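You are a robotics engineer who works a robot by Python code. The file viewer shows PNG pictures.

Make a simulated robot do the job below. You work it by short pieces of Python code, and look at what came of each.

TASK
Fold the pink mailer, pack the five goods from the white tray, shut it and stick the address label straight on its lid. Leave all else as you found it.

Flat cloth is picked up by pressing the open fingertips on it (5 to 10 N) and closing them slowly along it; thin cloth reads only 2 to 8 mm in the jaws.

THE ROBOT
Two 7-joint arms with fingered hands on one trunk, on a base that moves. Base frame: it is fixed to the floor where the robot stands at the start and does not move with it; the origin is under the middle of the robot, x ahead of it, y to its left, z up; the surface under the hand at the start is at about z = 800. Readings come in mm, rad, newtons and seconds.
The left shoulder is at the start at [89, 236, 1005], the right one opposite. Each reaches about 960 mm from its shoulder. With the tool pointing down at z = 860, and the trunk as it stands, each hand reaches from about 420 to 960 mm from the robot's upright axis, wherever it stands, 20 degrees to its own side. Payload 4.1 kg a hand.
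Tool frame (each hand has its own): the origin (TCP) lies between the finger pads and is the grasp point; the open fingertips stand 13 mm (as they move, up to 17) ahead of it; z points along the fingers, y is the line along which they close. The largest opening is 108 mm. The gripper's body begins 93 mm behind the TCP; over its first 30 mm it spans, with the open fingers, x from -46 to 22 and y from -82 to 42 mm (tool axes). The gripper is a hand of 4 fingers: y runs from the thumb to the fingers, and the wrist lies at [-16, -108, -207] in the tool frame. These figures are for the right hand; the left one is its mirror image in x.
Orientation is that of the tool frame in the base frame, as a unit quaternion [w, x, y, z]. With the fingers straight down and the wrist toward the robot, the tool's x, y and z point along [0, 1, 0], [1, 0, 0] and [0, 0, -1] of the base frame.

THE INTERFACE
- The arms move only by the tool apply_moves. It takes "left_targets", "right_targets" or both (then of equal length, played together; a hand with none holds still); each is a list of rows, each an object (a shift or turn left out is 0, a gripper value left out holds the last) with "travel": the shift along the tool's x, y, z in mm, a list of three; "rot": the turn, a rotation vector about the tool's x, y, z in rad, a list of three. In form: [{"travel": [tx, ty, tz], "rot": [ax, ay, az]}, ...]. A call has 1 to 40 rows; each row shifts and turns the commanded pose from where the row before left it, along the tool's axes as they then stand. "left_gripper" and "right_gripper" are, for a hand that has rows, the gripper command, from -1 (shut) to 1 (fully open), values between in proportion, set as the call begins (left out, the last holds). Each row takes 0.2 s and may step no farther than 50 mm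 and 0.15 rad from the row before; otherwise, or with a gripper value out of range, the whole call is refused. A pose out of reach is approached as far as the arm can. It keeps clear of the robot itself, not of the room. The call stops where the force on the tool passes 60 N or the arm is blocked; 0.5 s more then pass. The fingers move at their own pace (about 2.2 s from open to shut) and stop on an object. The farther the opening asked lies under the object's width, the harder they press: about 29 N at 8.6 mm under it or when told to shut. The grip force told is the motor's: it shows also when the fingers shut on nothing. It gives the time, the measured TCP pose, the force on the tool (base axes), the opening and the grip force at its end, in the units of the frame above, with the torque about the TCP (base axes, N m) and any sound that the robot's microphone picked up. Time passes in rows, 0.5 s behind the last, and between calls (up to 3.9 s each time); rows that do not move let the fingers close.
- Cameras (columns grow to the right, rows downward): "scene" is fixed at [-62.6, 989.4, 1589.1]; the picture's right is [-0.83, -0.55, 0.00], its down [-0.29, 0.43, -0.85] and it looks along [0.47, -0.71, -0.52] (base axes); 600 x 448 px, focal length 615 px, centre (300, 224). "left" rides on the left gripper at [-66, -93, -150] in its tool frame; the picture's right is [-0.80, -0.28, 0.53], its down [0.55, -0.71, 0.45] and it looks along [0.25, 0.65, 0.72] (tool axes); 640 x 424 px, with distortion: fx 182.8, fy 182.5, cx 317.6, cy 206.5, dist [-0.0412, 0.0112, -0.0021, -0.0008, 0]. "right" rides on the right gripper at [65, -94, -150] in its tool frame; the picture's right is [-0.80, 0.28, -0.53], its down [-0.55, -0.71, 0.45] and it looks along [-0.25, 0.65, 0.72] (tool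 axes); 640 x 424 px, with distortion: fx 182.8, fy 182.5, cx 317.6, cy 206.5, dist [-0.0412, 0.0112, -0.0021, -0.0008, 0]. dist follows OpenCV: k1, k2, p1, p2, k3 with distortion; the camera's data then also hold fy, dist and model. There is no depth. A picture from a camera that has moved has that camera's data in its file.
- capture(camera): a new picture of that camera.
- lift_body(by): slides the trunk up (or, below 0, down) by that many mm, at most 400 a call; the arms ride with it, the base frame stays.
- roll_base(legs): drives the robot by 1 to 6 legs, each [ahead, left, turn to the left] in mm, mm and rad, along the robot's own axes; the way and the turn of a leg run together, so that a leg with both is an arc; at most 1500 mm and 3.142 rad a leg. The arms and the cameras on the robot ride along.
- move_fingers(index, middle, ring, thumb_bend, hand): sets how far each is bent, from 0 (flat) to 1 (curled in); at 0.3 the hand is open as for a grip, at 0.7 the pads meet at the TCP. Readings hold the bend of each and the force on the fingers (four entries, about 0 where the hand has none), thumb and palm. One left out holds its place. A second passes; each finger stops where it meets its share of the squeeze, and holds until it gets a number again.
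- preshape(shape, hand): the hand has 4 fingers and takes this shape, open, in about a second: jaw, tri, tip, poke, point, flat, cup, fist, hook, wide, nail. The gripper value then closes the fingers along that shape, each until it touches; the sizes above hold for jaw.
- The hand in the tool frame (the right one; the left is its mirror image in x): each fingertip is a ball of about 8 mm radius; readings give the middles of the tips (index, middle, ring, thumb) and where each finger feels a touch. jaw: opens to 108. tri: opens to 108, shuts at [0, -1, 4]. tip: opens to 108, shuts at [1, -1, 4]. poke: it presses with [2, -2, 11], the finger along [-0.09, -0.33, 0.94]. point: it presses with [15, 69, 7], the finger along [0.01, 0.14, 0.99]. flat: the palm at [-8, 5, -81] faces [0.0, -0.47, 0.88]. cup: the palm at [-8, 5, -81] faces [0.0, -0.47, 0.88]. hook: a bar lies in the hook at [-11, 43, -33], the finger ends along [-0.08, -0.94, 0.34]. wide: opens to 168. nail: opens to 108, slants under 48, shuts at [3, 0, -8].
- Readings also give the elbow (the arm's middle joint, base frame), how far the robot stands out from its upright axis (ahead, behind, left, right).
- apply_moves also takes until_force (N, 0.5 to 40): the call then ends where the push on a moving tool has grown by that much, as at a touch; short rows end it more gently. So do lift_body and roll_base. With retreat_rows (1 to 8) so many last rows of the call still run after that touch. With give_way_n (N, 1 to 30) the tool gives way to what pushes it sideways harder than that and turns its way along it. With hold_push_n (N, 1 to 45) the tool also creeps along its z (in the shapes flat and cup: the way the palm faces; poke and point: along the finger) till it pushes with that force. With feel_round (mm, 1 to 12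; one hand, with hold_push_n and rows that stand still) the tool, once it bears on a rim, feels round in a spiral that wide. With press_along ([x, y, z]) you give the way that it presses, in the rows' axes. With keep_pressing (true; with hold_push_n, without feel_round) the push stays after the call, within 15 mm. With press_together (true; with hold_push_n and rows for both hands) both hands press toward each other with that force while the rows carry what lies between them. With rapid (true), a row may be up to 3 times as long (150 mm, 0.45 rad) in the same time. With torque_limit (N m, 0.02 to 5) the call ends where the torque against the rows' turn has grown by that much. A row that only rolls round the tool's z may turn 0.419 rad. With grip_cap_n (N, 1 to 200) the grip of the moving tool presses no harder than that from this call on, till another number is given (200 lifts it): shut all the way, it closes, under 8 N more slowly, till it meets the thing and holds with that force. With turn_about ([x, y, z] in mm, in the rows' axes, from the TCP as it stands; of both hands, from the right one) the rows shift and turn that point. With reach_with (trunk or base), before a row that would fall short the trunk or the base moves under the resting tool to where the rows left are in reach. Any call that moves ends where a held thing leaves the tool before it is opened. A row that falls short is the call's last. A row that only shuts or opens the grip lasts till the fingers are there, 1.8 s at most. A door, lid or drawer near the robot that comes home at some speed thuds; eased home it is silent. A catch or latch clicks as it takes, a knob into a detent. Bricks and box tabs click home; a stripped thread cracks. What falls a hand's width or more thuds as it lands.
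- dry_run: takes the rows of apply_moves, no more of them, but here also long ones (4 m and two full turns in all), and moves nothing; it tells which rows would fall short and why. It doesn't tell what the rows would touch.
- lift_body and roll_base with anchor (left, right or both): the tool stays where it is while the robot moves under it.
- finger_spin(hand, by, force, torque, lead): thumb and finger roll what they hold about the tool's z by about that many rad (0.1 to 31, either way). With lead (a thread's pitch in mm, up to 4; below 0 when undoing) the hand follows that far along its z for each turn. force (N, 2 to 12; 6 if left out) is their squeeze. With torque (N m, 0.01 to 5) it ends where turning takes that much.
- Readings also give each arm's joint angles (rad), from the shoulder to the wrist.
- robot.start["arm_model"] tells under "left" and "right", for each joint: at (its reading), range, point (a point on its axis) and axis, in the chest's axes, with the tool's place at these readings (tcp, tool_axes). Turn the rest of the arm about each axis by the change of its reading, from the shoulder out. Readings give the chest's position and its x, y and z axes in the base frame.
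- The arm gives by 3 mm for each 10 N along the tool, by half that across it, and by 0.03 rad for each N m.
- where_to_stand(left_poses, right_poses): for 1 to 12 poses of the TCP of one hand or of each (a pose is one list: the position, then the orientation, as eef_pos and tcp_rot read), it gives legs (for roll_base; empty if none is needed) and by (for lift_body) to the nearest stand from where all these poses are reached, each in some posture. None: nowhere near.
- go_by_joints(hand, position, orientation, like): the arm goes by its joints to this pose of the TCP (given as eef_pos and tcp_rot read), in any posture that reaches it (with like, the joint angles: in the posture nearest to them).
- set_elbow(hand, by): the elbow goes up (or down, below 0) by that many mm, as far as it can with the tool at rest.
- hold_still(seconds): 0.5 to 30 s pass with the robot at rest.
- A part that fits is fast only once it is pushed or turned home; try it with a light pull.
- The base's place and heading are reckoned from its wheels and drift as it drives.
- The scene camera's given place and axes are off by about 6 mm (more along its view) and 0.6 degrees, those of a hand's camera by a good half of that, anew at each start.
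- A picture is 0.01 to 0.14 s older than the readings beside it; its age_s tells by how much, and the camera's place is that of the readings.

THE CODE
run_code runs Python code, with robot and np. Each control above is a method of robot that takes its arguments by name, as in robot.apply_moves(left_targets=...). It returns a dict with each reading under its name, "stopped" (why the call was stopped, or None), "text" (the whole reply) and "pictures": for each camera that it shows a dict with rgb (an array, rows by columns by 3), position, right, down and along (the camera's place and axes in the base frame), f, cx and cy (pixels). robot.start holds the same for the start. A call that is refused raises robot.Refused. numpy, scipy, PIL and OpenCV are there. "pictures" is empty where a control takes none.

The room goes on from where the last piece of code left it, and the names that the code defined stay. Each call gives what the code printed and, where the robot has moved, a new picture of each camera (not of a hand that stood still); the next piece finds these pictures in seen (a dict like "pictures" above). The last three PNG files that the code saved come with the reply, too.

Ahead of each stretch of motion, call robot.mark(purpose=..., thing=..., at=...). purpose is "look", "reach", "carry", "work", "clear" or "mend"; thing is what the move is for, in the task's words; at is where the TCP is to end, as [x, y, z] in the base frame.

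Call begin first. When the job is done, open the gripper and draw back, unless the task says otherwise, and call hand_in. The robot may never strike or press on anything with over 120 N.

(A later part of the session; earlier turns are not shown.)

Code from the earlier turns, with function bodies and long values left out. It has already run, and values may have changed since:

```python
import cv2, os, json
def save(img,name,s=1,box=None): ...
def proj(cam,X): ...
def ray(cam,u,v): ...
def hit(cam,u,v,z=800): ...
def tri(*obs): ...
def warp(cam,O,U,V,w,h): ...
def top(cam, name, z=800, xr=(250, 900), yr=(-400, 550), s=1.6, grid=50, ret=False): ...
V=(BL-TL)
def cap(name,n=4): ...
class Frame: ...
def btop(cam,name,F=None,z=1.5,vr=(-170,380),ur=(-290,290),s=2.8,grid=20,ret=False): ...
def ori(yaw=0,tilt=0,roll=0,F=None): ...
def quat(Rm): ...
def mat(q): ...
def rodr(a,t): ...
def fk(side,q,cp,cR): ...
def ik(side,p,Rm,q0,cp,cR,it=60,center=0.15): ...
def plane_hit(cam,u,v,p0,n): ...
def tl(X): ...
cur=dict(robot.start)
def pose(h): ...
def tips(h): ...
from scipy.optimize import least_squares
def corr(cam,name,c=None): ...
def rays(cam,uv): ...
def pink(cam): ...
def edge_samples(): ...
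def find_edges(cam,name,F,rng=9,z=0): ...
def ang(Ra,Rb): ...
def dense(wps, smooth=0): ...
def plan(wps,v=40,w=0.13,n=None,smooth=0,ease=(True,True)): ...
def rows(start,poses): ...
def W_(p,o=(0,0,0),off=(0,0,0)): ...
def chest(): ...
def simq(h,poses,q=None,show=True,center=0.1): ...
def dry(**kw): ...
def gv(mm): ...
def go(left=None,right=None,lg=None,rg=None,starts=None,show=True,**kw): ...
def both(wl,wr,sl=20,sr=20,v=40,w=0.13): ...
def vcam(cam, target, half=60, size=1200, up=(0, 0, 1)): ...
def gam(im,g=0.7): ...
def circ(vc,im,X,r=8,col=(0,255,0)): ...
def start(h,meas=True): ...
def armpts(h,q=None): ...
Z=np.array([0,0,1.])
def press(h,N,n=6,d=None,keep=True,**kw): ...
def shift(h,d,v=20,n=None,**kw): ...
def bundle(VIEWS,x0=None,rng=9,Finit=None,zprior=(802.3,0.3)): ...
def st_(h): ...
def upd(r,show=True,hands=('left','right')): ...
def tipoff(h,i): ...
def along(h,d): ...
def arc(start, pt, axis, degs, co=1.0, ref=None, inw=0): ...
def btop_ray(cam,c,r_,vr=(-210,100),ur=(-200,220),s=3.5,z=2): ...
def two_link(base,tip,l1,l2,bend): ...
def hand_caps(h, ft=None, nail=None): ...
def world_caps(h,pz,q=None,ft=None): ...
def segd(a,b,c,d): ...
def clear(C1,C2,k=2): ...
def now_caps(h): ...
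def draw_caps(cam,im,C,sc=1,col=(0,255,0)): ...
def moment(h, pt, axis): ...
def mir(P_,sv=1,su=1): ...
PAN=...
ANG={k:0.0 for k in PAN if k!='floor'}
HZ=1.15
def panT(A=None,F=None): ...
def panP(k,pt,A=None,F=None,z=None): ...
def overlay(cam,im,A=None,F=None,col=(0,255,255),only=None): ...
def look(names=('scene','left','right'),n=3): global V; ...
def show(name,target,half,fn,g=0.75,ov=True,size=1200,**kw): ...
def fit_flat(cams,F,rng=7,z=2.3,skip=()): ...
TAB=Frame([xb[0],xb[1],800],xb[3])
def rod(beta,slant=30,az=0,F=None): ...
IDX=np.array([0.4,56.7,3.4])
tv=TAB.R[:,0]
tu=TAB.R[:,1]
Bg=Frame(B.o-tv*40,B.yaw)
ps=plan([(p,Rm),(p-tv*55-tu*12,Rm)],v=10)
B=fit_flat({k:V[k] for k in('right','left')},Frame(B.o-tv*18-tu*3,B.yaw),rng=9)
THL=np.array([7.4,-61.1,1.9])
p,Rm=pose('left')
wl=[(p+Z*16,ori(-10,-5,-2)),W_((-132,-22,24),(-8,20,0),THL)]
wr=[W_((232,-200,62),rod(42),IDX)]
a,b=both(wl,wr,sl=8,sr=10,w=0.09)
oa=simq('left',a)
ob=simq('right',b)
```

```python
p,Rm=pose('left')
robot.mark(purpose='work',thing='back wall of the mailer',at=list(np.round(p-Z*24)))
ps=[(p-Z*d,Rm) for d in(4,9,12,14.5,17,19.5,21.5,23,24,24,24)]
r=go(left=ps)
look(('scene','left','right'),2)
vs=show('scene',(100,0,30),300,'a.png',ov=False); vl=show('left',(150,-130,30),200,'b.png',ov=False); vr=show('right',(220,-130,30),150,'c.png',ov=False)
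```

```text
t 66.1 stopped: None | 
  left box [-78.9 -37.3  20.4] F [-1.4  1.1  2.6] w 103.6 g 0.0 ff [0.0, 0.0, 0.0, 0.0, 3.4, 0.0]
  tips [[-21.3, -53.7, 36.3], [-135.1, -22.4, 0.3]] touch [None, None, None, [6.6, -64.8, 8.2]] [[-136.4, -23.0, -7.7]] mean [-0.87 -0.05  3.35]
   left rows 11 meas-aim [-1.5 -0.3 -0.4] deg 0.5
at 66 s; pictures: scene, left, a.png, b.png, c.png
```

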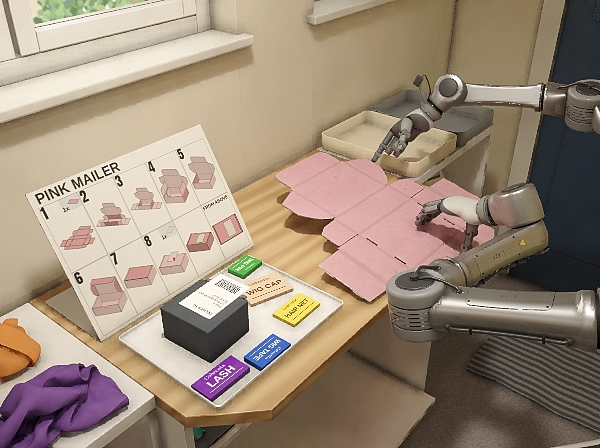

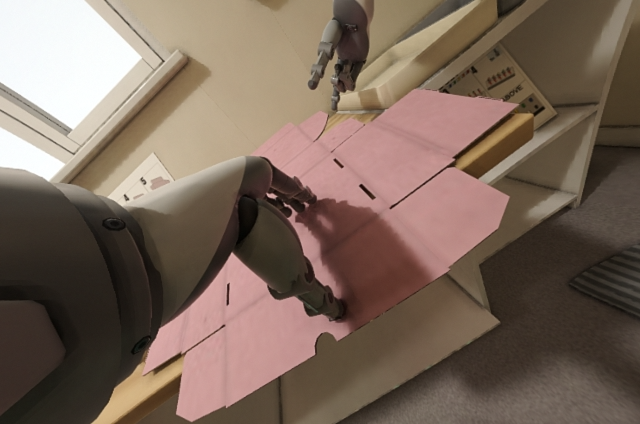

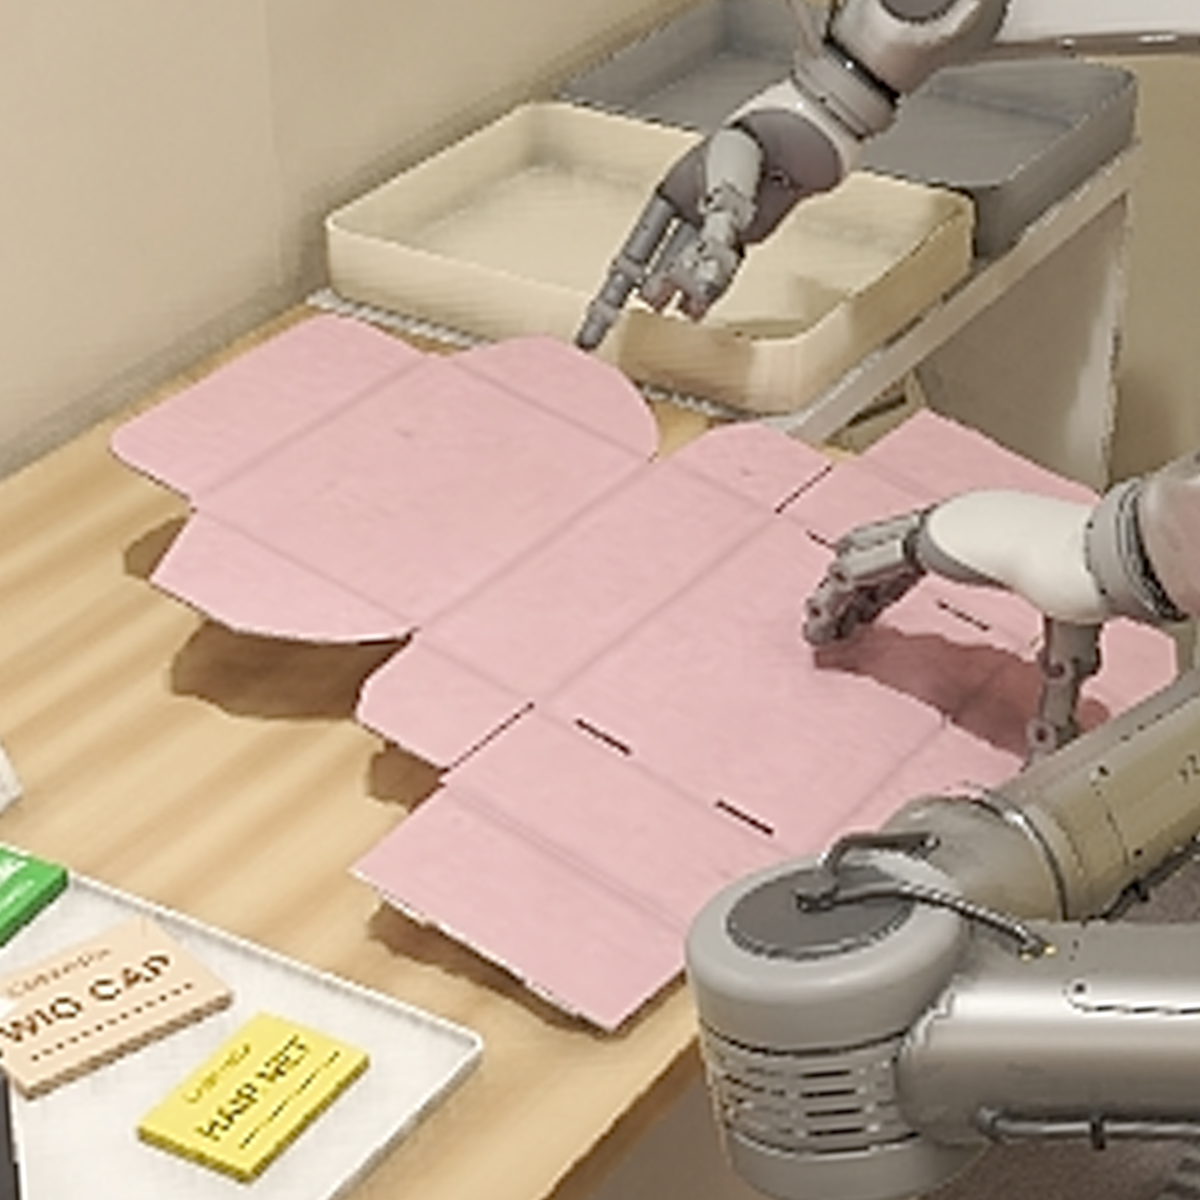

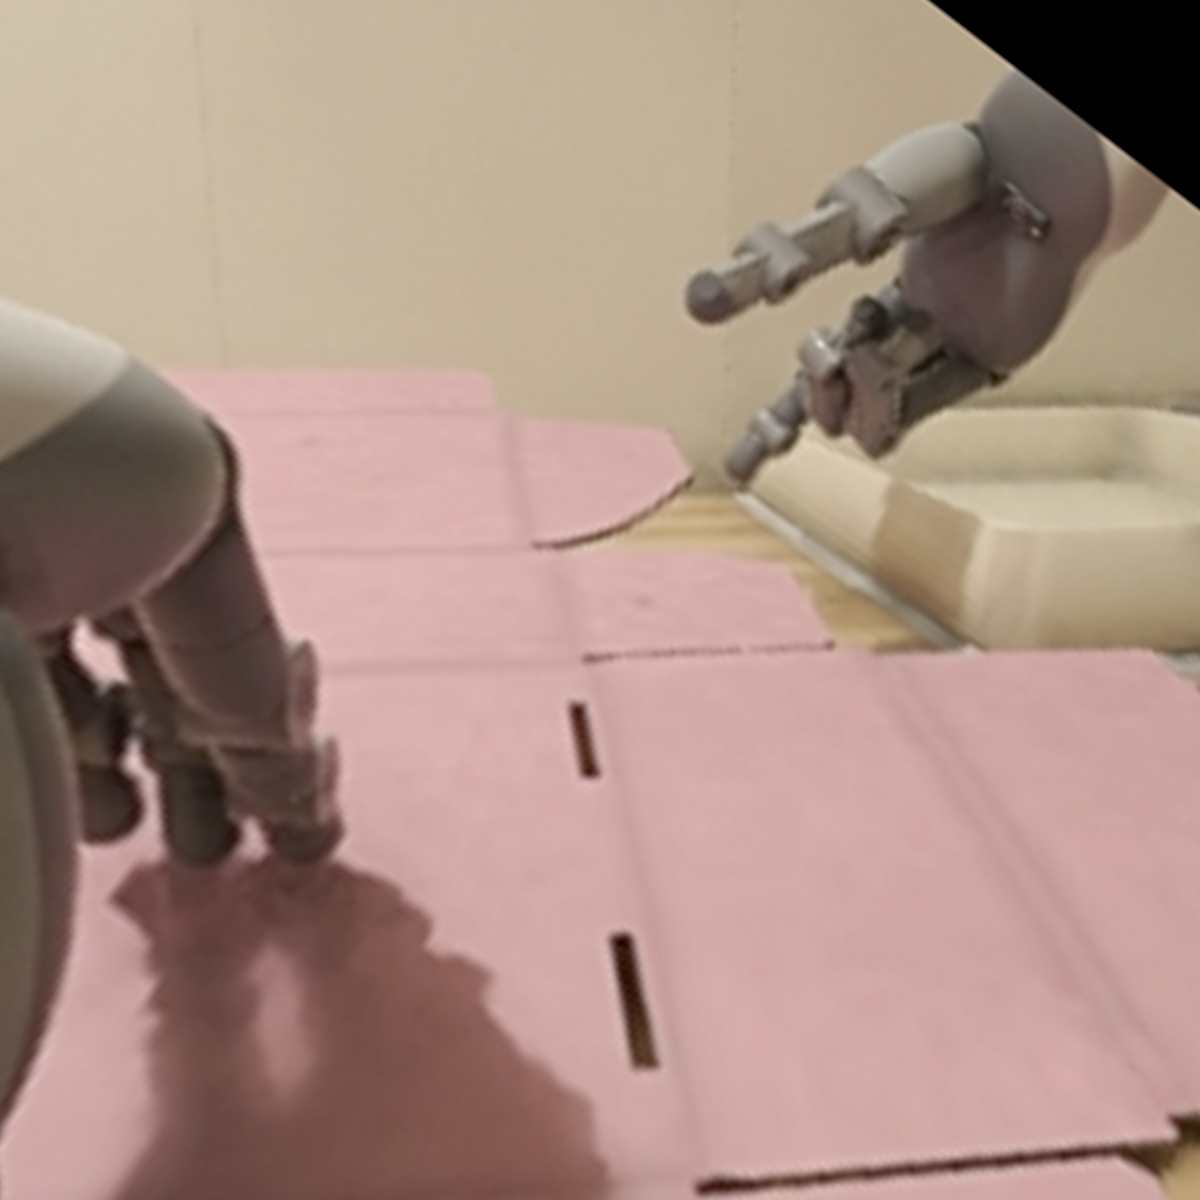

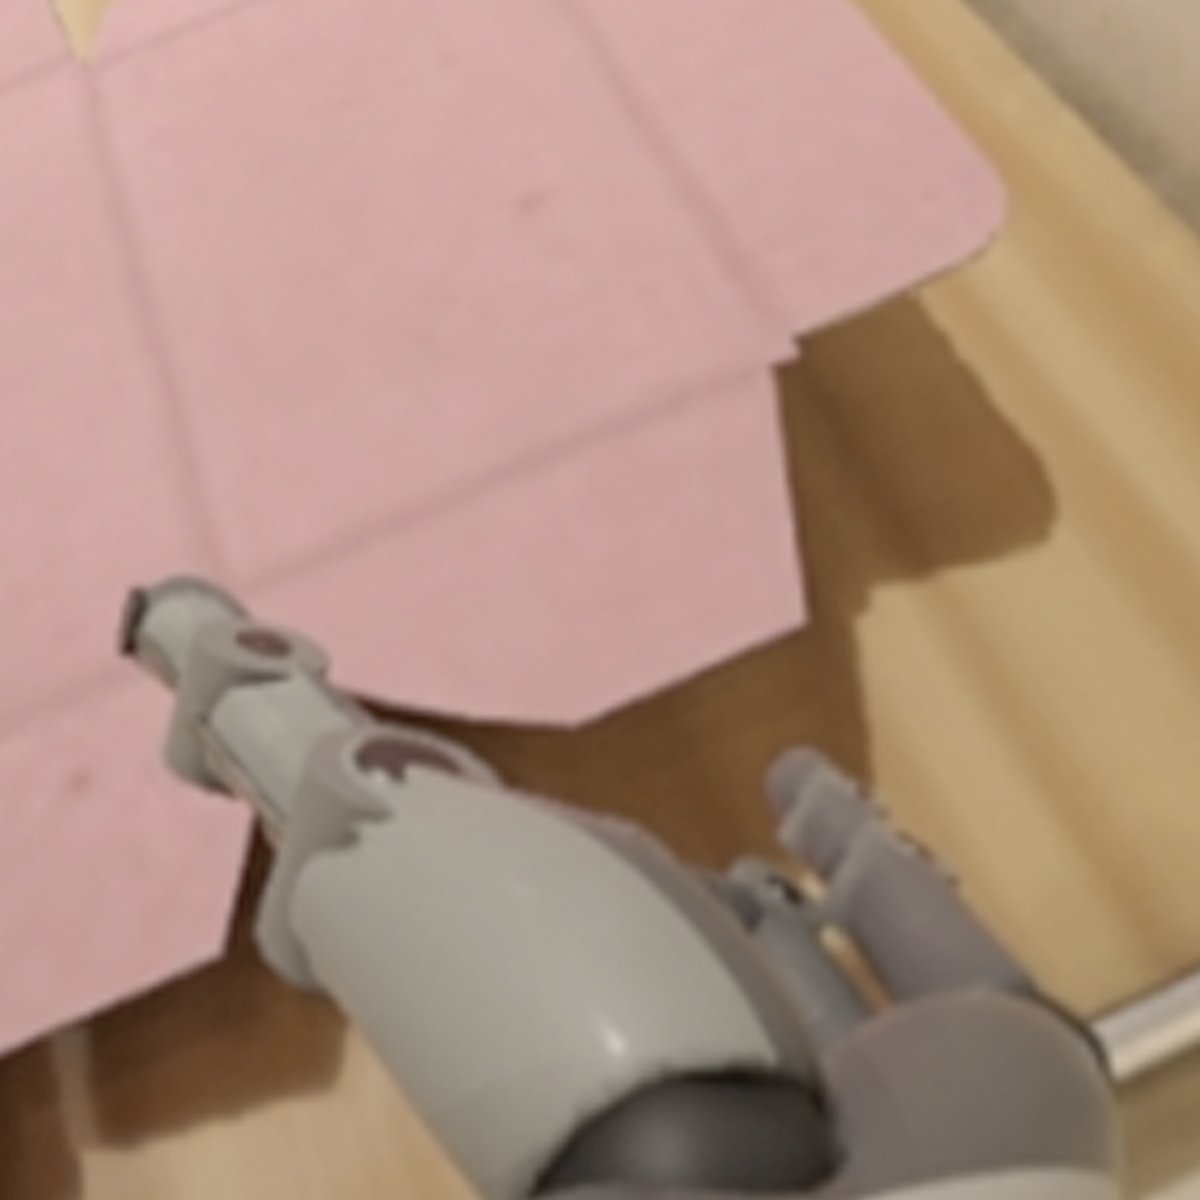

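```python
for a_,b_,c_ in(((805,622),(668,430),(545,337)),((577,725),(695,480),(620,375)),((797,347),(500,413),(437,357))):
    X,e=tri((vr,*a_),(vl,*b_)); print(np.round(B.inv(X),1),e, np.round(B.inv(tri((vr,*a_),(vl,*b_),(vs,*c_))[0]),1))
def back_pose(phi,r_=160,u=-138,beta=None,slant=None):
    # index tip on an arc about the back crease, 10 mm behind the lid's plane
    t=np.radians(phi); d=np.array([np.cos(t),0,np.sin(t)]); n=np.array([np.sin(t),0,-np.cos(t)])
    c=np.array([74,u,1.2])+r_*d+10*n
    beta=np.interp(phi,[10,100],[42,-5]) if beta is None else beta; slant=np.interp(phi,[12,35],[28,15]) if slant is None else slant
    return W_(c,rod(beta,slant),IDX)
pin=plan([pose('right'),W_((233,-186,44),rod(42),IDX),W_((233,-165,27),rod(42,28),IDX),back_pose(10)],v=15,smooth=5)
o=simq('right',pin); dry(right=pin); print(np.round(B.inv(pin[-1][0]+pin[-1][1]@IDX)))
for x,q in zip(pin,o):
    C=world_caps('right',x,q[0]); lo=sorted((round(min(B.inv(a)[2],B.inv(b)[2])-r_),n) for a,b,r_,n in C)[:2]
    tr=[(round(min(B.inv(t)[2] for t in np.linspace(a,b,9) if B.inv(t)[1]-r_<-268)-r_),n) for a,b,r_,n in C if min(B.inv(a)[1],B.inv(b)[1])-r_<-268]
    print(lo,sorted(tr)[:2])
parc=[back_pose(p_) for p_ in np.arange(10,126,5)]; o2=simq('right',parc,o[-1][0])
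hold=W_((-80,-30,17),(-8,-5,0)); ql=simq('left',[hold]*3)[-1][0]; CL=world_caps('left',hold,ql)
print([clear(world_caps('right',x,q[0]),CL,1)[0] for x,q in zip(parc,o2)][-8:])
def pan_clear(C,keys,A=None,k=3):
    T=panT(A); out=[]
    for key in keys:
        Rm,t=T[key]; poly=np.array(PAN[key][3],np.float32)
        for a,b,r_,n in C:
            best=1e9
            for X in np.linspace(a,b,7):
                q=(X-t)@Rm; dd=-cv2.pointPolygonTest(poly,(float(q[0]),float(q[1])),True)
                best=min(best,np.hypot(max(dd,0),q[2]-HZ)-r_-HZ)
            out.append((round(best),n,key))
    return sorted(out)[:k]
for bw in(100,110,120):
    A=dict(ANG,back=bw,lid=11,dustR=12); print(bw,pan_clear(CL,['back','lid','tuck','dustL','dustR'],A,2),pan_clear(world_caps('right',back_pose(bw+9)),['back','lid','dustR','eBR'],A,4))
```

```text
[ 248.2 -172.1   72.2] [1.8, 1.8] [ 247.2 -171.8   71.1]
[ 198.1 -172.4   60.8] [0.9, 0.9] [ 197.4 -172.1   59.8]
[ 279.3 -105.4   75.9] [2.3, 2.3] [ 276.1 -106.6   76.5]
right max err 0.0 min margin 0.94 q [ 1.33  0.98 -1.32  1.   -1.06  0.82 -1.95] elbow [ 144. -571. 1008.] min elbow z 1008
every row is in reach
right fingertips at the last pose, as now bent (base frame): [[612.0, -339.0, 816.0], [553.0, -362.0, 873.0], [537.0, -373.0, 868.0], [520.0, -292.0, 883.0]]
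[ 233. -138.   19.]
[(49, 'idx3'), (57, 'idx2')] [(80, 'ring1'), (86, 'palm')]
[(41, 'idx3'), (49, 'idx2')] [(75, 'ring1'), (79, 'palm')]
[(31, 'idx3'), (40, 'idx2')] [(67, 'ring1'), (69, 'palm')]
[(23, 'idx3'), (31, 'idx2')] [(59, 'palm'), (80, 'palm')]
[(16, 'idx3'), (24, 'idx2')] [(91, 'palm'), (102, 'flange')]
[(12, 'idx3'), (20, 'idx2')] [(98, 'flange'), (128, 'wrist')]
[(10, 'idx3'), (18, 'idx2')] [(96, 'flange'), (125, 'wrist')]
[(9, 'idx3'), (17, 'idx2')] [(95, 'flange'), (124, 'wrist')]
right max err 0.0 min margin 0.52 q [ 0.31  1.1  -0.14  1.99 -1.42  0.55 -2.27] elbow [ -70. -676.  836.] min elbow z 836
left max err 0.0 min margin 0.36 q [ 1.49  0.55 -1.3   2.07  0.99 -1.54  1.58] elbow [ 227.  192. 1010.] min elbow z 970
[(84, 'th3', 'palm'), (82, 'th3', 'palm'), (81, 'th3', 'palm'), (82, 'th3', 'palm'), (81, 'th3', 'cam'), (74, 'th3', 'cam'), (69, 'th3', 'cam'), (66, 'th3', 'cam')]
100 [(68, 'palm', 'lid'), (68, 'ring2', 'back')] [(1, 'mid1', 'dustR'), (2, 'mid2', 'dustR'), (3, 'idx3', 'dustR'), (9, 'idx1', 'dustR')]
110 [(42, 'palm', 'lid'), (45, 'palm', 'lid')] [(0, 'mid1', 'dustR'), (2, 'idx3', 'dustR'), (2, 'mid2', 'dustR'), (11, 'idx1', 'dustR')]
120 [(10, 'wrist', 'tuck'), (11, 'flange', 'tuck')] [(-1, 'mid1', 'dustR'), (1, 'mid2', 'dustR'), (2, 'idx3', 'dustR'), (12, 'idx2', 'dustR')]
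at 66 s; pictures: scene
```

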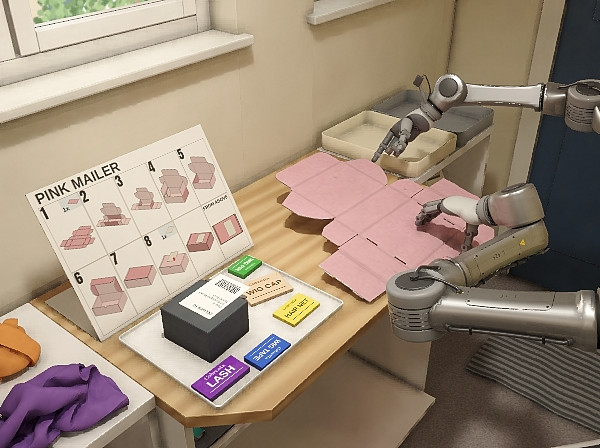

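```python
Bsv=B; B=Frame(B.o-B.R[:,0]*5,B.yaw)
def back_pose(phi,r_=160,u=-142,beta=None,slant=None):
    t=np.radians(phi); d=np.array([np.cos(t),0,np.sin(t)]); n=np.array([np.sin(t),0,-np.cos(t)])
    c=np.array([74,u,1.2])+r_*d+10*n
    beta=np.interp(phi,[10,100],[42,0]) if beta is None else beta; slant=np.interp(phi,[12,35],[28,15]) if slant is None else slant
    return W_(c,rod(beta,slant),IDX)
pin=plan([pose('right'),W_((234,-190,44),rod(42),IDX),W_((233,-168,27),rod(42,28),IDX),back_pose(10)],v=15,smooth=5)
robot.mark(purpose='reach',thing='back wall of the mailer',at=list(np.round(pin[-1][0])))
r=go(right=pin)
MID=np.array([10.7,61.1,4.7]); OHB=(-8,-6,0)
ps=plan([pose('left'),W_((-14,-34,34),(-8,6,0),MID),W_((-14,-34,20),OHB,MID)],v=8,w=0.07,smooth=3)
robot.mark(purpose='work',thing='back wall of the mailer',at=list(np.round(ps[-1][0])))
r=go(left=ps)
r=press('left',22,8); print(np.round(B.inv(tips('left')),1)); st_('right')
look(n=2)
```

```text
t 67.8 stopped: None | 
  right box [ 192.8 -129.    51.8] F [-0.6 -1.4 -0.6] w 105.4 g 0.1 ff [0.0, 0.5, 0.0, 0.0, 0.0, 0.0]
  tips [[238.3, -145.3, 15.1], [142.7, -110.5, 81.2]] touch [None, [-2.9, 2.2, -28.5], None, None] [[192.4, -155.9, 62.0]] mean [0. 0. 0.]
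   right rows 7 meas-aim [ 1.9 -1.7 -2.2] deg 0.39
t 69.9 stopped: None | 
  left box [-76.3 -36.3  31.3] F [-0.6 -0.1  0.4] w 107.4 g 0.1 ff [0.0, 0.3, 0.0, 0.1, 0.0, 0.0]
  tips [[-17.4, -52.9, 22.1], [-135.5, -21.2, 35.2]] touch [None, [13.9, 63.4, 12.5], None, None] [[-13.0, -30.7, 13.0]] mean [0. 0. 0.]
   left rows 8 meas-aim [-1.1 -0.1  0.2] deg 0.77
t 72.0 stopped: None | 
  left box [-73.4 -37.1  17.9] F [-2.1  2.2 23.4] w 105.1 g 0.0 ff [0.0, 22.5, 0.1, 0.0, 0.0, 0.0]
  tips [[-14.1, -53.6, 11.9], [-132.8, -22.0, 18.6]] touch [None, [9.2, 62.9, 11.9], None, None] [[-10.4, -36.1, 3.5]] mean [-1.16  1.05 13.08]
   left rows 8 meas-aim [  2.9  -0.7 -13.4] deg 3.01
[[ -14.1  -53.6   11.9]
 [ -11.7  -34.4   10.8]
 [  -7.1  -17.3   14.5]
 [-132.8  -22.    18.6]]
  tips [[231.4, -140.0, 18.8], [140.9, -110.3, 82.4]] touch [[6.7, 46.1, -19.2], None, None, None] [[231.0, -157.5, 38.9]] mean [ 0.57 -0.86 -0.98]
at 75 s; pictures: scene, right, left
```

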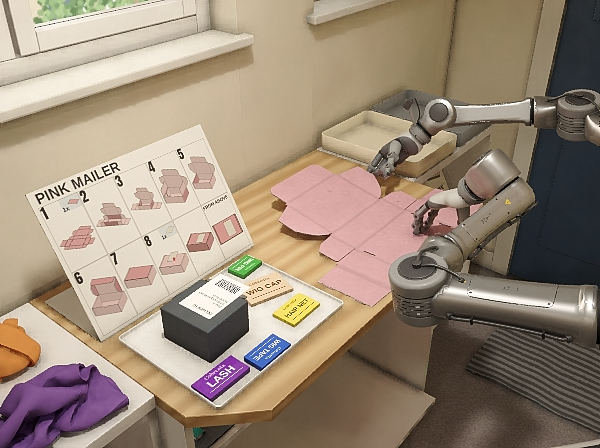

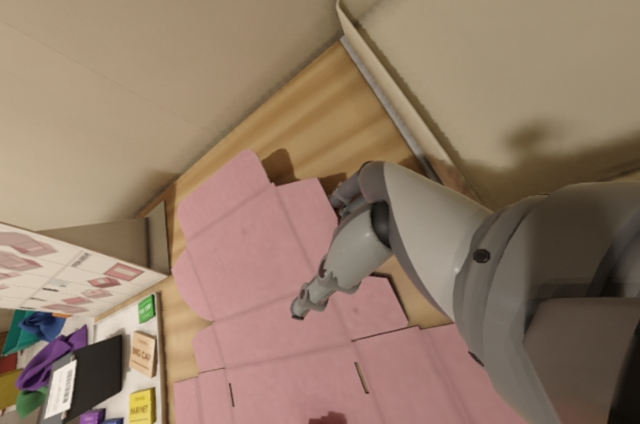

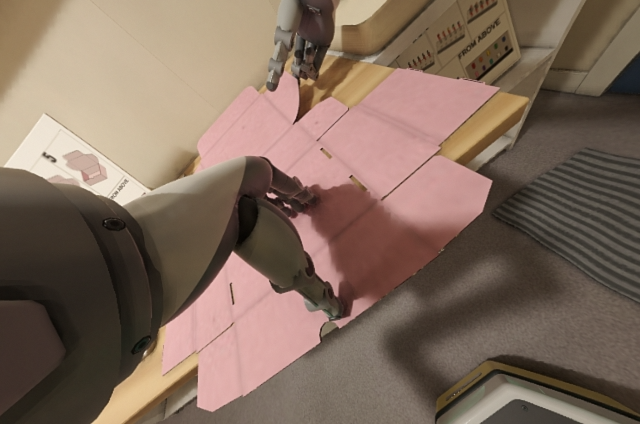

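```python
btop(V['left'],'a.png',z=2.3,vr=(-170,160),ur=(-290,140),s=3.5,grid=10); btop(V['right'],'b.png',z=2.3,vr=(-20,200),ur=(-290,290),s=2.7,grid=10)
```

```text
at 75 s; pictures: a.png, b.png
```

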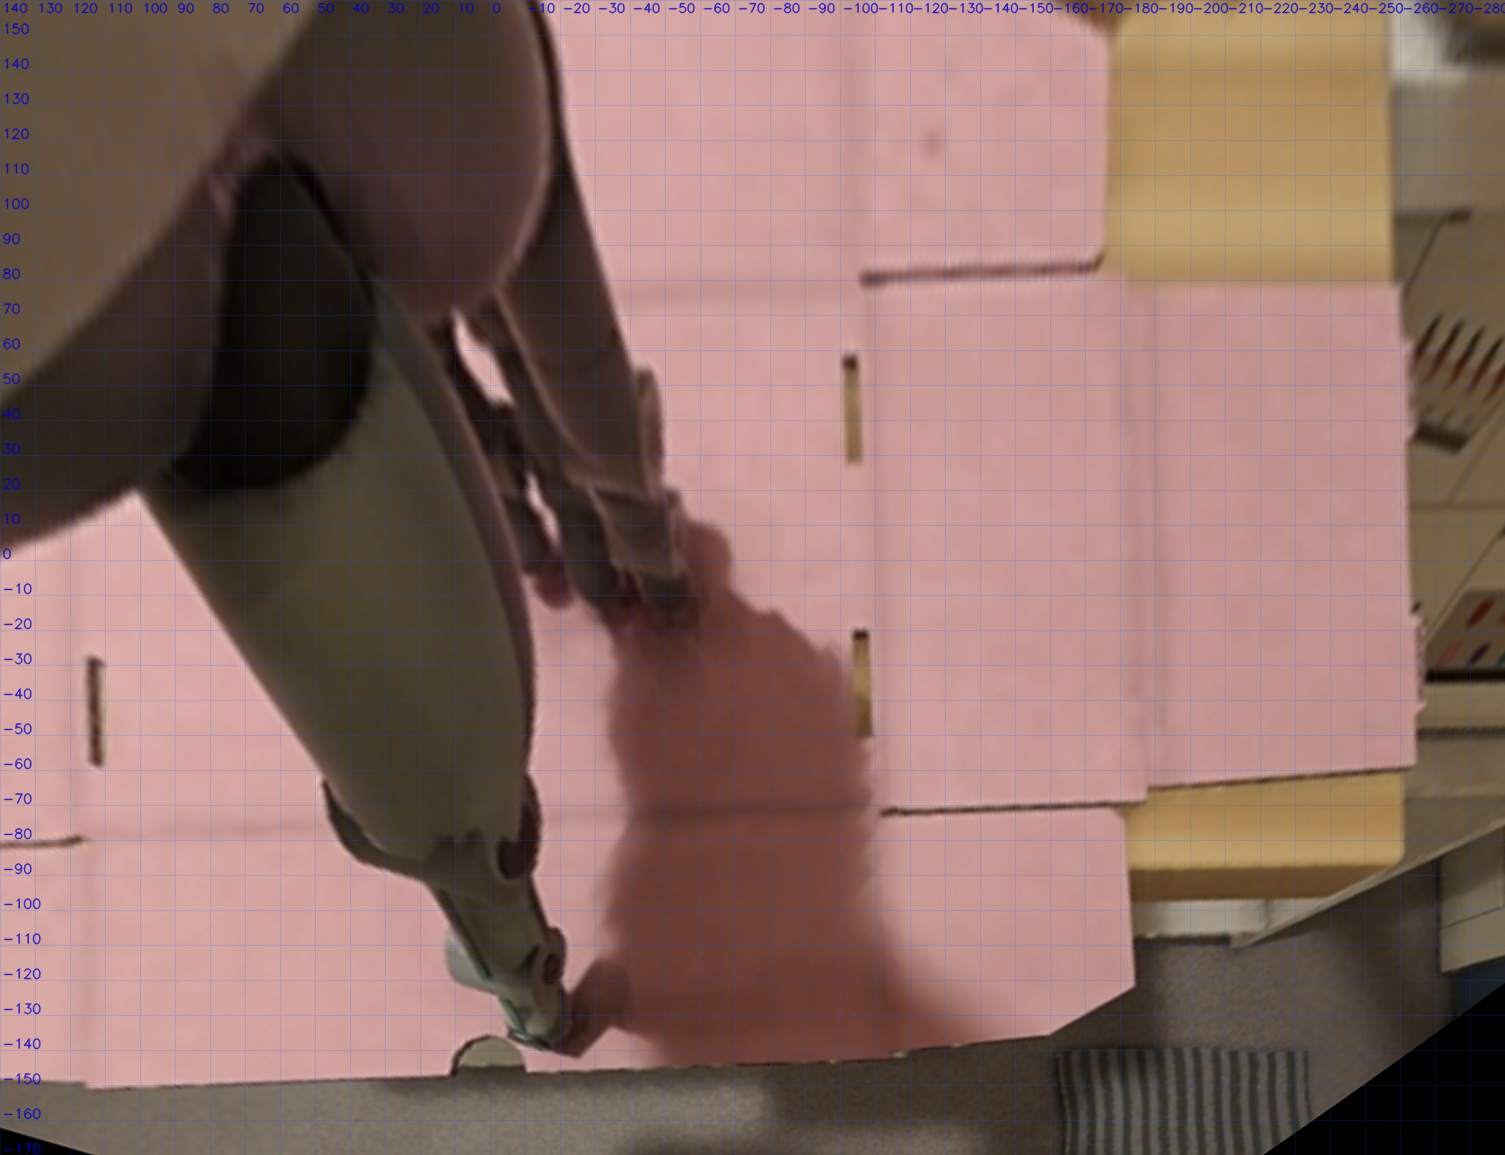

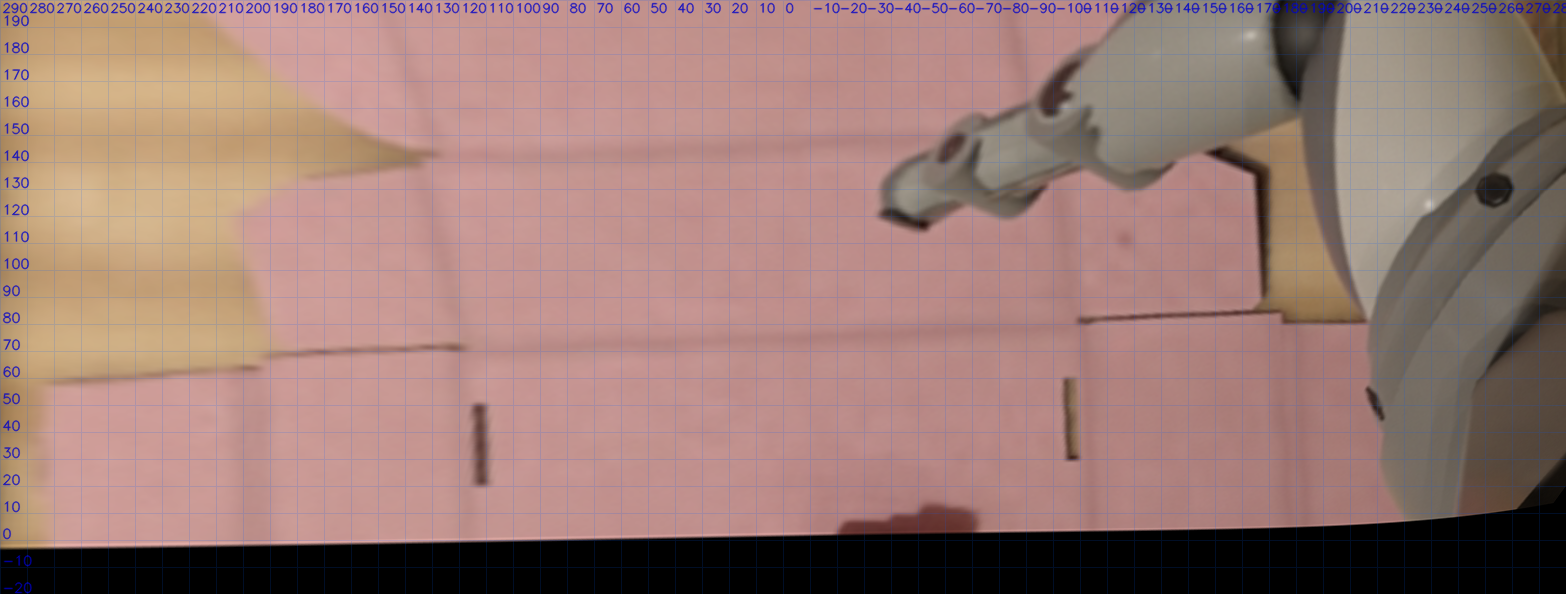

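```python
def fit_pts(pairs,F=None):
    F=F or B; m=np.array([a for a,b in pairs],float); o=np.array([b for a,b in pairs],float)
    mc,oc=m.mean(0),o.mean(0); H=(m-mc).T@(o-oc); a=np.arctan2(H[0,1]-H[1,0],H[0,0]+H[1,1])
    Q=np.array([[np.cos(a),-np.sin(a)],[np.sin(a),np.cos(a)]]); t=oc-Q@mc
    print('shift',np.round(t,1),'turn',round(np.degrees(a),2),'res',np.round(np.linalg.norm(m@Q.T+t-o,axis=1),1))
    return Frame(F.P(t[0],t[1],0),F.yaw+np.degrees(a))
B=fit_pts([((39.3,-109.6),(43.1,-103.4)),((-39.3,-109.6),(-35.7,-106.3)),((-39.3,109.6),(-43.4,112.9)),((39.3,109.6),(35.2,111.9)),((39.3,-109.6),(44.8,-106.7))])
print(TAB.inv(B.o),B.yaw-TAB.yaw)
phis=[12,15,19,24,30,36,42,48,54,60,66,72,78,84,90,95,98,100,100,100]
ps=[back_pose(p_) for p_ in phis]; dry(right=ps)
robot.mark(purpose='work',thing='back wall of the mailer',at=list(np.round(ps[-1][0])))
r=go(right=ps); moment('right',(74,0,1.2),(0,-1,0)); print(cur['right_fingertips'],cur['right_elbow'],np.array(cur['left_contact_force'])@B.R)
look(n=2); ANG.update(back=91,lid=11,dustR=12)
vs=show('scene',(50,0,120),260,'a.png'); vr=show('right',(60,-100,100),200,'b.png')
```

```text
shift [0.2 3.3] turn 1.99 res [1.5 1.4 1.5 2.4 2.4]
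[-101.34749716   -0.48702212    0.        ] 0.8653047860645717
every row is in reach
right fingertips at the last pose, as now bent (base frame): [[428.0, -310.0, 960.0], [367.0, -362.0, 965.0], [362.0, -374.0, 951.0], [315.0, -305.0, 954.0]]
t 81.5 stopped: None | 
  right box [   0.  -144.8  163.4] F [ 1.6 -2.   0.1] w 99.1 g 0.0 ff [1.4, 0.0, 0.0, 0.0, 0.1, 0.0]
  tips [[52.2, -140.1, 162.5], [-61.5, -144.0, 155.9]] touch [[-0.3, 46.5, 6.7], None, None, None] [[46.5, -138.3, 161.3]] mean [ 1.26 -0.99 -0.16]
   right rows 20 meas-aim [0.6 0.6 2.4] deg 0.12
   r 162.5 ang 80.3 M 0.198 radial -0.4
[[0.4, 52.2, 4.7], [-8.7, -3.4, -50.9], [-27.4, -7.3, -60.2], [-7.1, -61.5, 2.8]] [-24.5, -694.8, 964.1] [ 5.74839798 -0.29312223 20.1       ]
at 84 s; pictures: scene, right, a.png, b.png
```

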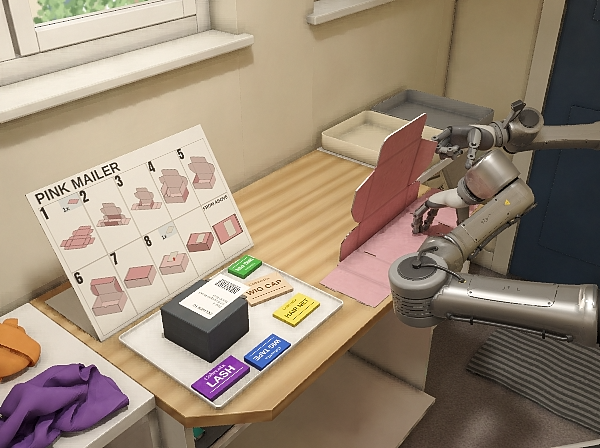

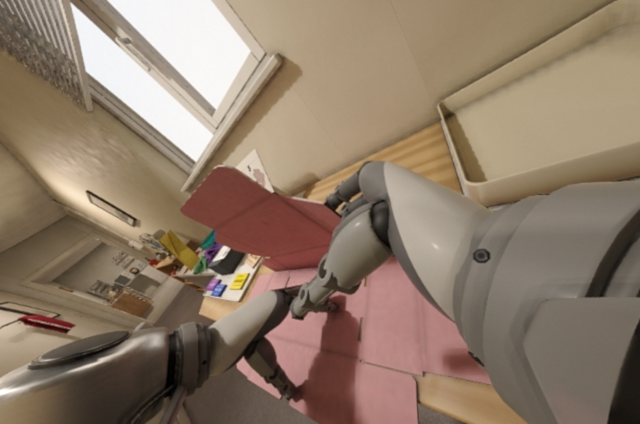

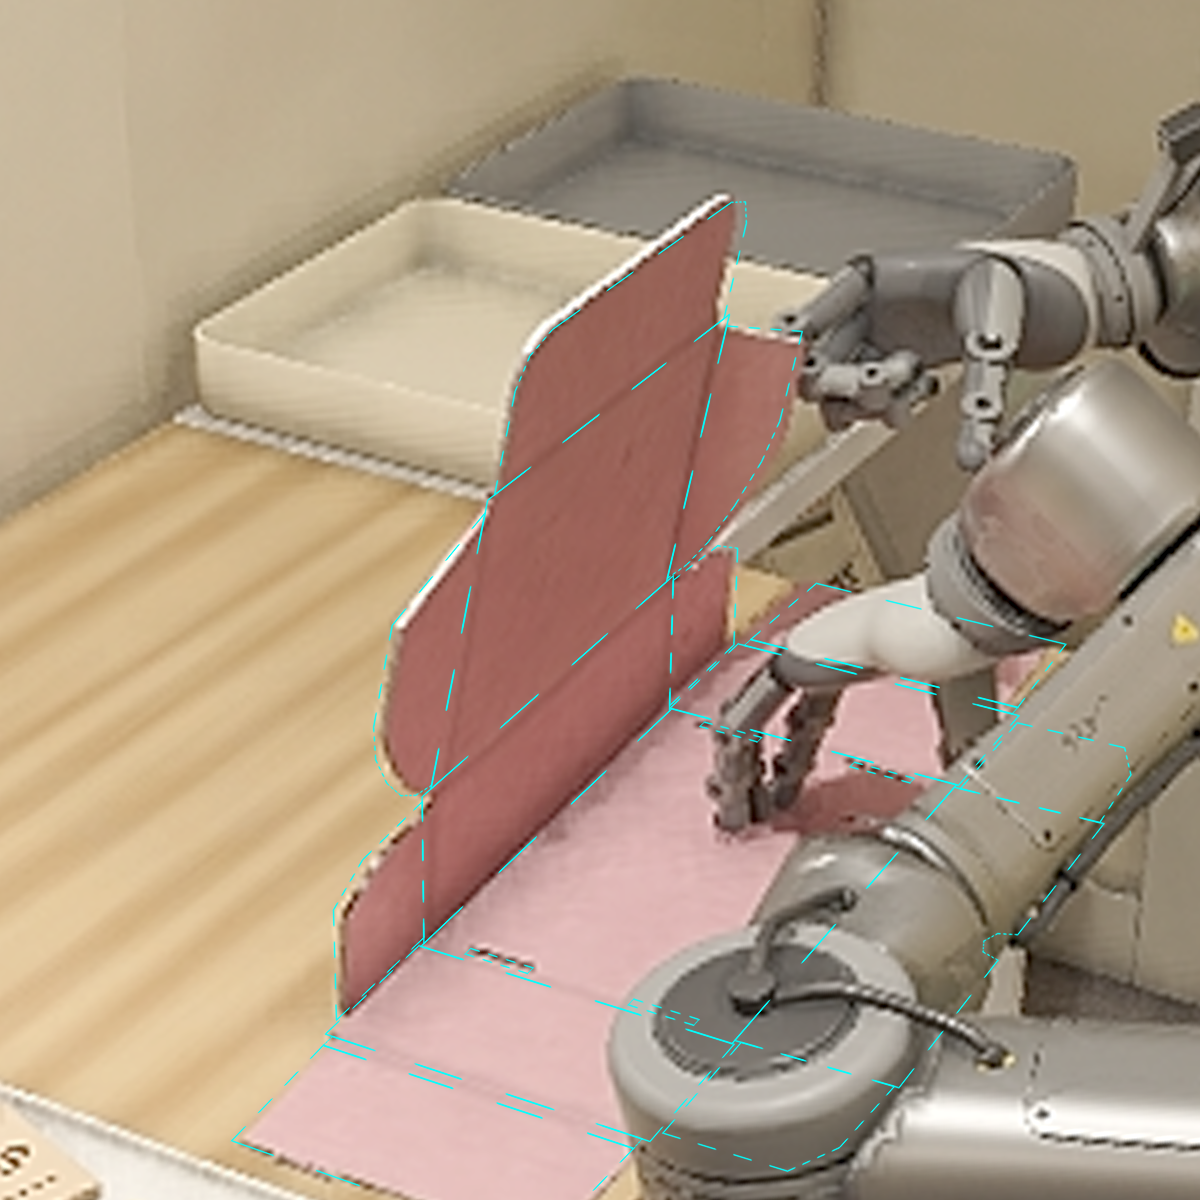

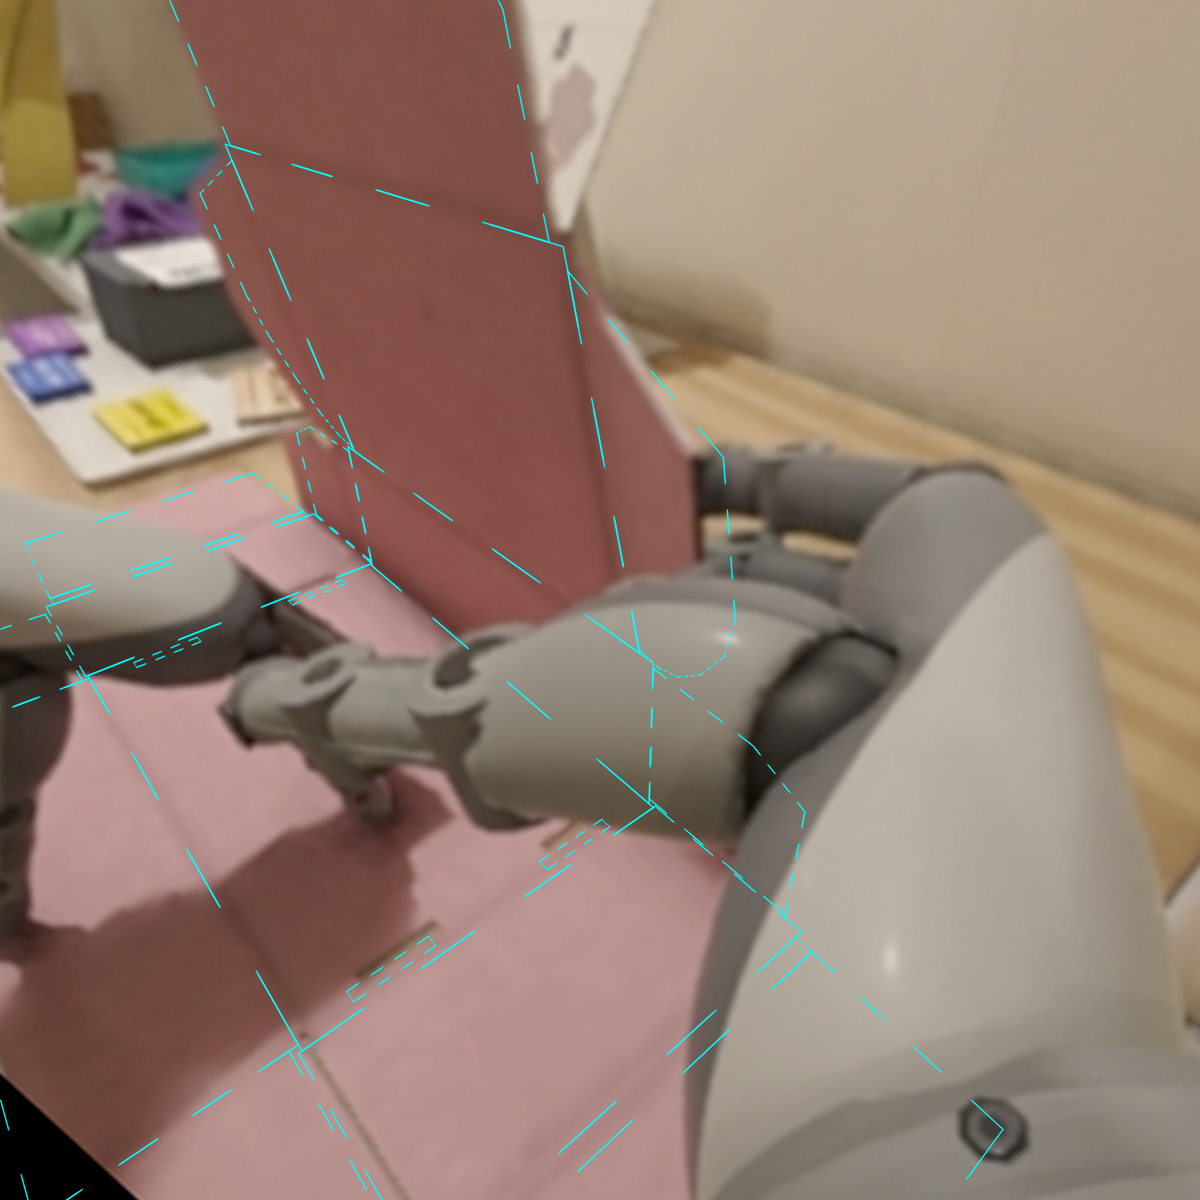

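```python
def fit_ang(obs,keys,pose_free=False,camoff=(),lines=(),apply=True):
    # obs: (vc,(px,py),panel,(v,u)); lines: (vc,(px,py),panel,(v0,u0),(v1,u1))
    global B
    def unpack(x):
        A=dict(ANG); A.update(zip(keys,x[:len(keys)])); i=len(keys); F=B
        if pose_free: F=Frame(B.P(x[i],x[i+1],0),B.yaw+x[i+2]); i+=3
        offs={id(c):x[i+2*j:i+2*j+2] for j,c in enumerate(camoff)}
        return A,F,offs
    def res(x):
        A,F,offs=unpack(x); out=[]
        for vc,px,k,pt in obs:
            X=panP(k,pt,A,F); s=np.linalg.norm(X-vc['position'])/vc['f']; out+=list((proj(vc,X)-px)*s-offs.get(id(vc),0))
        for vc,px,k,a,b in lines:
            Xa,Xb=panP(k,a,A,F),panP(k,b,A,F); s=np.linalg.norm((Xa+Xb)/2-vc['position'])/vc['f']; ua,ub=proj(vc,Xa),proj(vc,Xb); t=(ub-ua)/np.linalg.norm(ub-ua)
            out.append(((ua-px)*s-offs.get(id(vc),0))@np.array([-t[1],t[0]]))
        out+=[(x[i]-ANG[k])*0.02 for i,k in enumerate(keys)]
        out+=list(np.array(x[len(keys):])*0.05)
        return np.array(out)
    x0=np.r_[[ANG[k] for k in keys],np.zeros(3*pose_free+2*len(camoff))]
    s=least_squares(res,x0,loss='soft_l1',f_scale=1.5); A,F,offs=unpack(s.x)
    print({k:round(float(A[k]),1) for k in keys},'rest',np.round(s.x[len(keys):],1),'rms',round(float(np.sqrt(np.mean(s.fun**2))),2))
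    if apply: ANG.update(A); B=F
    return A
fit_ang([(vs,(492,500),'lid',(292,106.5)),(vs,(722,322),'lid',(292,-106.5)),(vs,(432,793),'lid',(147.5,106.5)),(vs,(670,577),'lid',(147.5,-106.5)),(vs,(802,343),'dustR',(264,-170)),(vs,(400,628),'dustL',(264,170)),(vs,(470,949),'floor',(54.5,109.6)),(vs,(535,968),'floor',(24,109.6)),(vs,(343,1015),'eBL',(77,182.5)),(vr,(695,457),'dustR',(264,-170)),(vr,(565,237),'lid',(292,-106.5)),(vr,(224,147),'lid',(292,106.5)),(vr,(436,925),'floor',(-24,-109.6)),(vr,(357,977),'floor',(-54.5,-109.6))],['back','lid','dustR'],camoff=[vs,vr])
ps=[back_pose(p_) for p_ in [102,106,110,113,114.5,114.5,114.5]]
r=go(right=ps); moment('right',(74,0,1.2),(0,-1,0))
Vb=look(('scene',),2); ANG.update(back=109); vs=show('scene',(50,0,120),260,'a.png')
ps=[back_pose(p_) for p_ in [112,107,101,95,89,83,77,73,71]]
r=go(right=ps)
look(n=2); ANG.update(back=88,lid=0,dustR=0)
vs2=show('scene',(50,0,120),260,'b.png'); vl2=show('left',(74,-80,90),190,'c.png')
```

```text
{'back': 90.1, 'lid': 13.0, 'dustR': 18.7} rest [-1.3  0.1 -1.9  4.2] rms 2.13
t 89.1 stopped: None | 
  right box [ -39.9 -145.9  150. ] F [-0.1 -0.2 -0.3] w 98.7 g 0.0 ff [1.0, 0.0, 0.0, 0.0, 0.0, 0.0]
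  tips [[12.0, -140.8, 148.6], [-101.4, -144.9, 142.4]] touch [[-1.9, 46.3, 7.9], None, None, None] [[6.4, -138.9, 146.2]] mean [ 1.19 -0.7   0.61]
   right rows 7 meas-aim [ 0.  -0.5 -1.4] deg 0.19
   r 160.0 ang 65.0 M 0.213 radial 0.1
t 93.8 stopped: None | 
  right box [  81.1 -141.7  160.8] F [0.1 0.7 0. ] w 99.9 g 0.1 ff [0.2, 0.1, 0.0, 0.0, 0.1, 0.0]
  tips [[140.1, -142.6, 146.0], [19.6, -137.4, 167.2]] touch None [] mean [0. 0. 0.]
   right rows 9 meas-aim [ 0.7  0.2 -1.7] deg 0.37
at 94 s; pictures: scene, right, a.png, b.png, c.png
```

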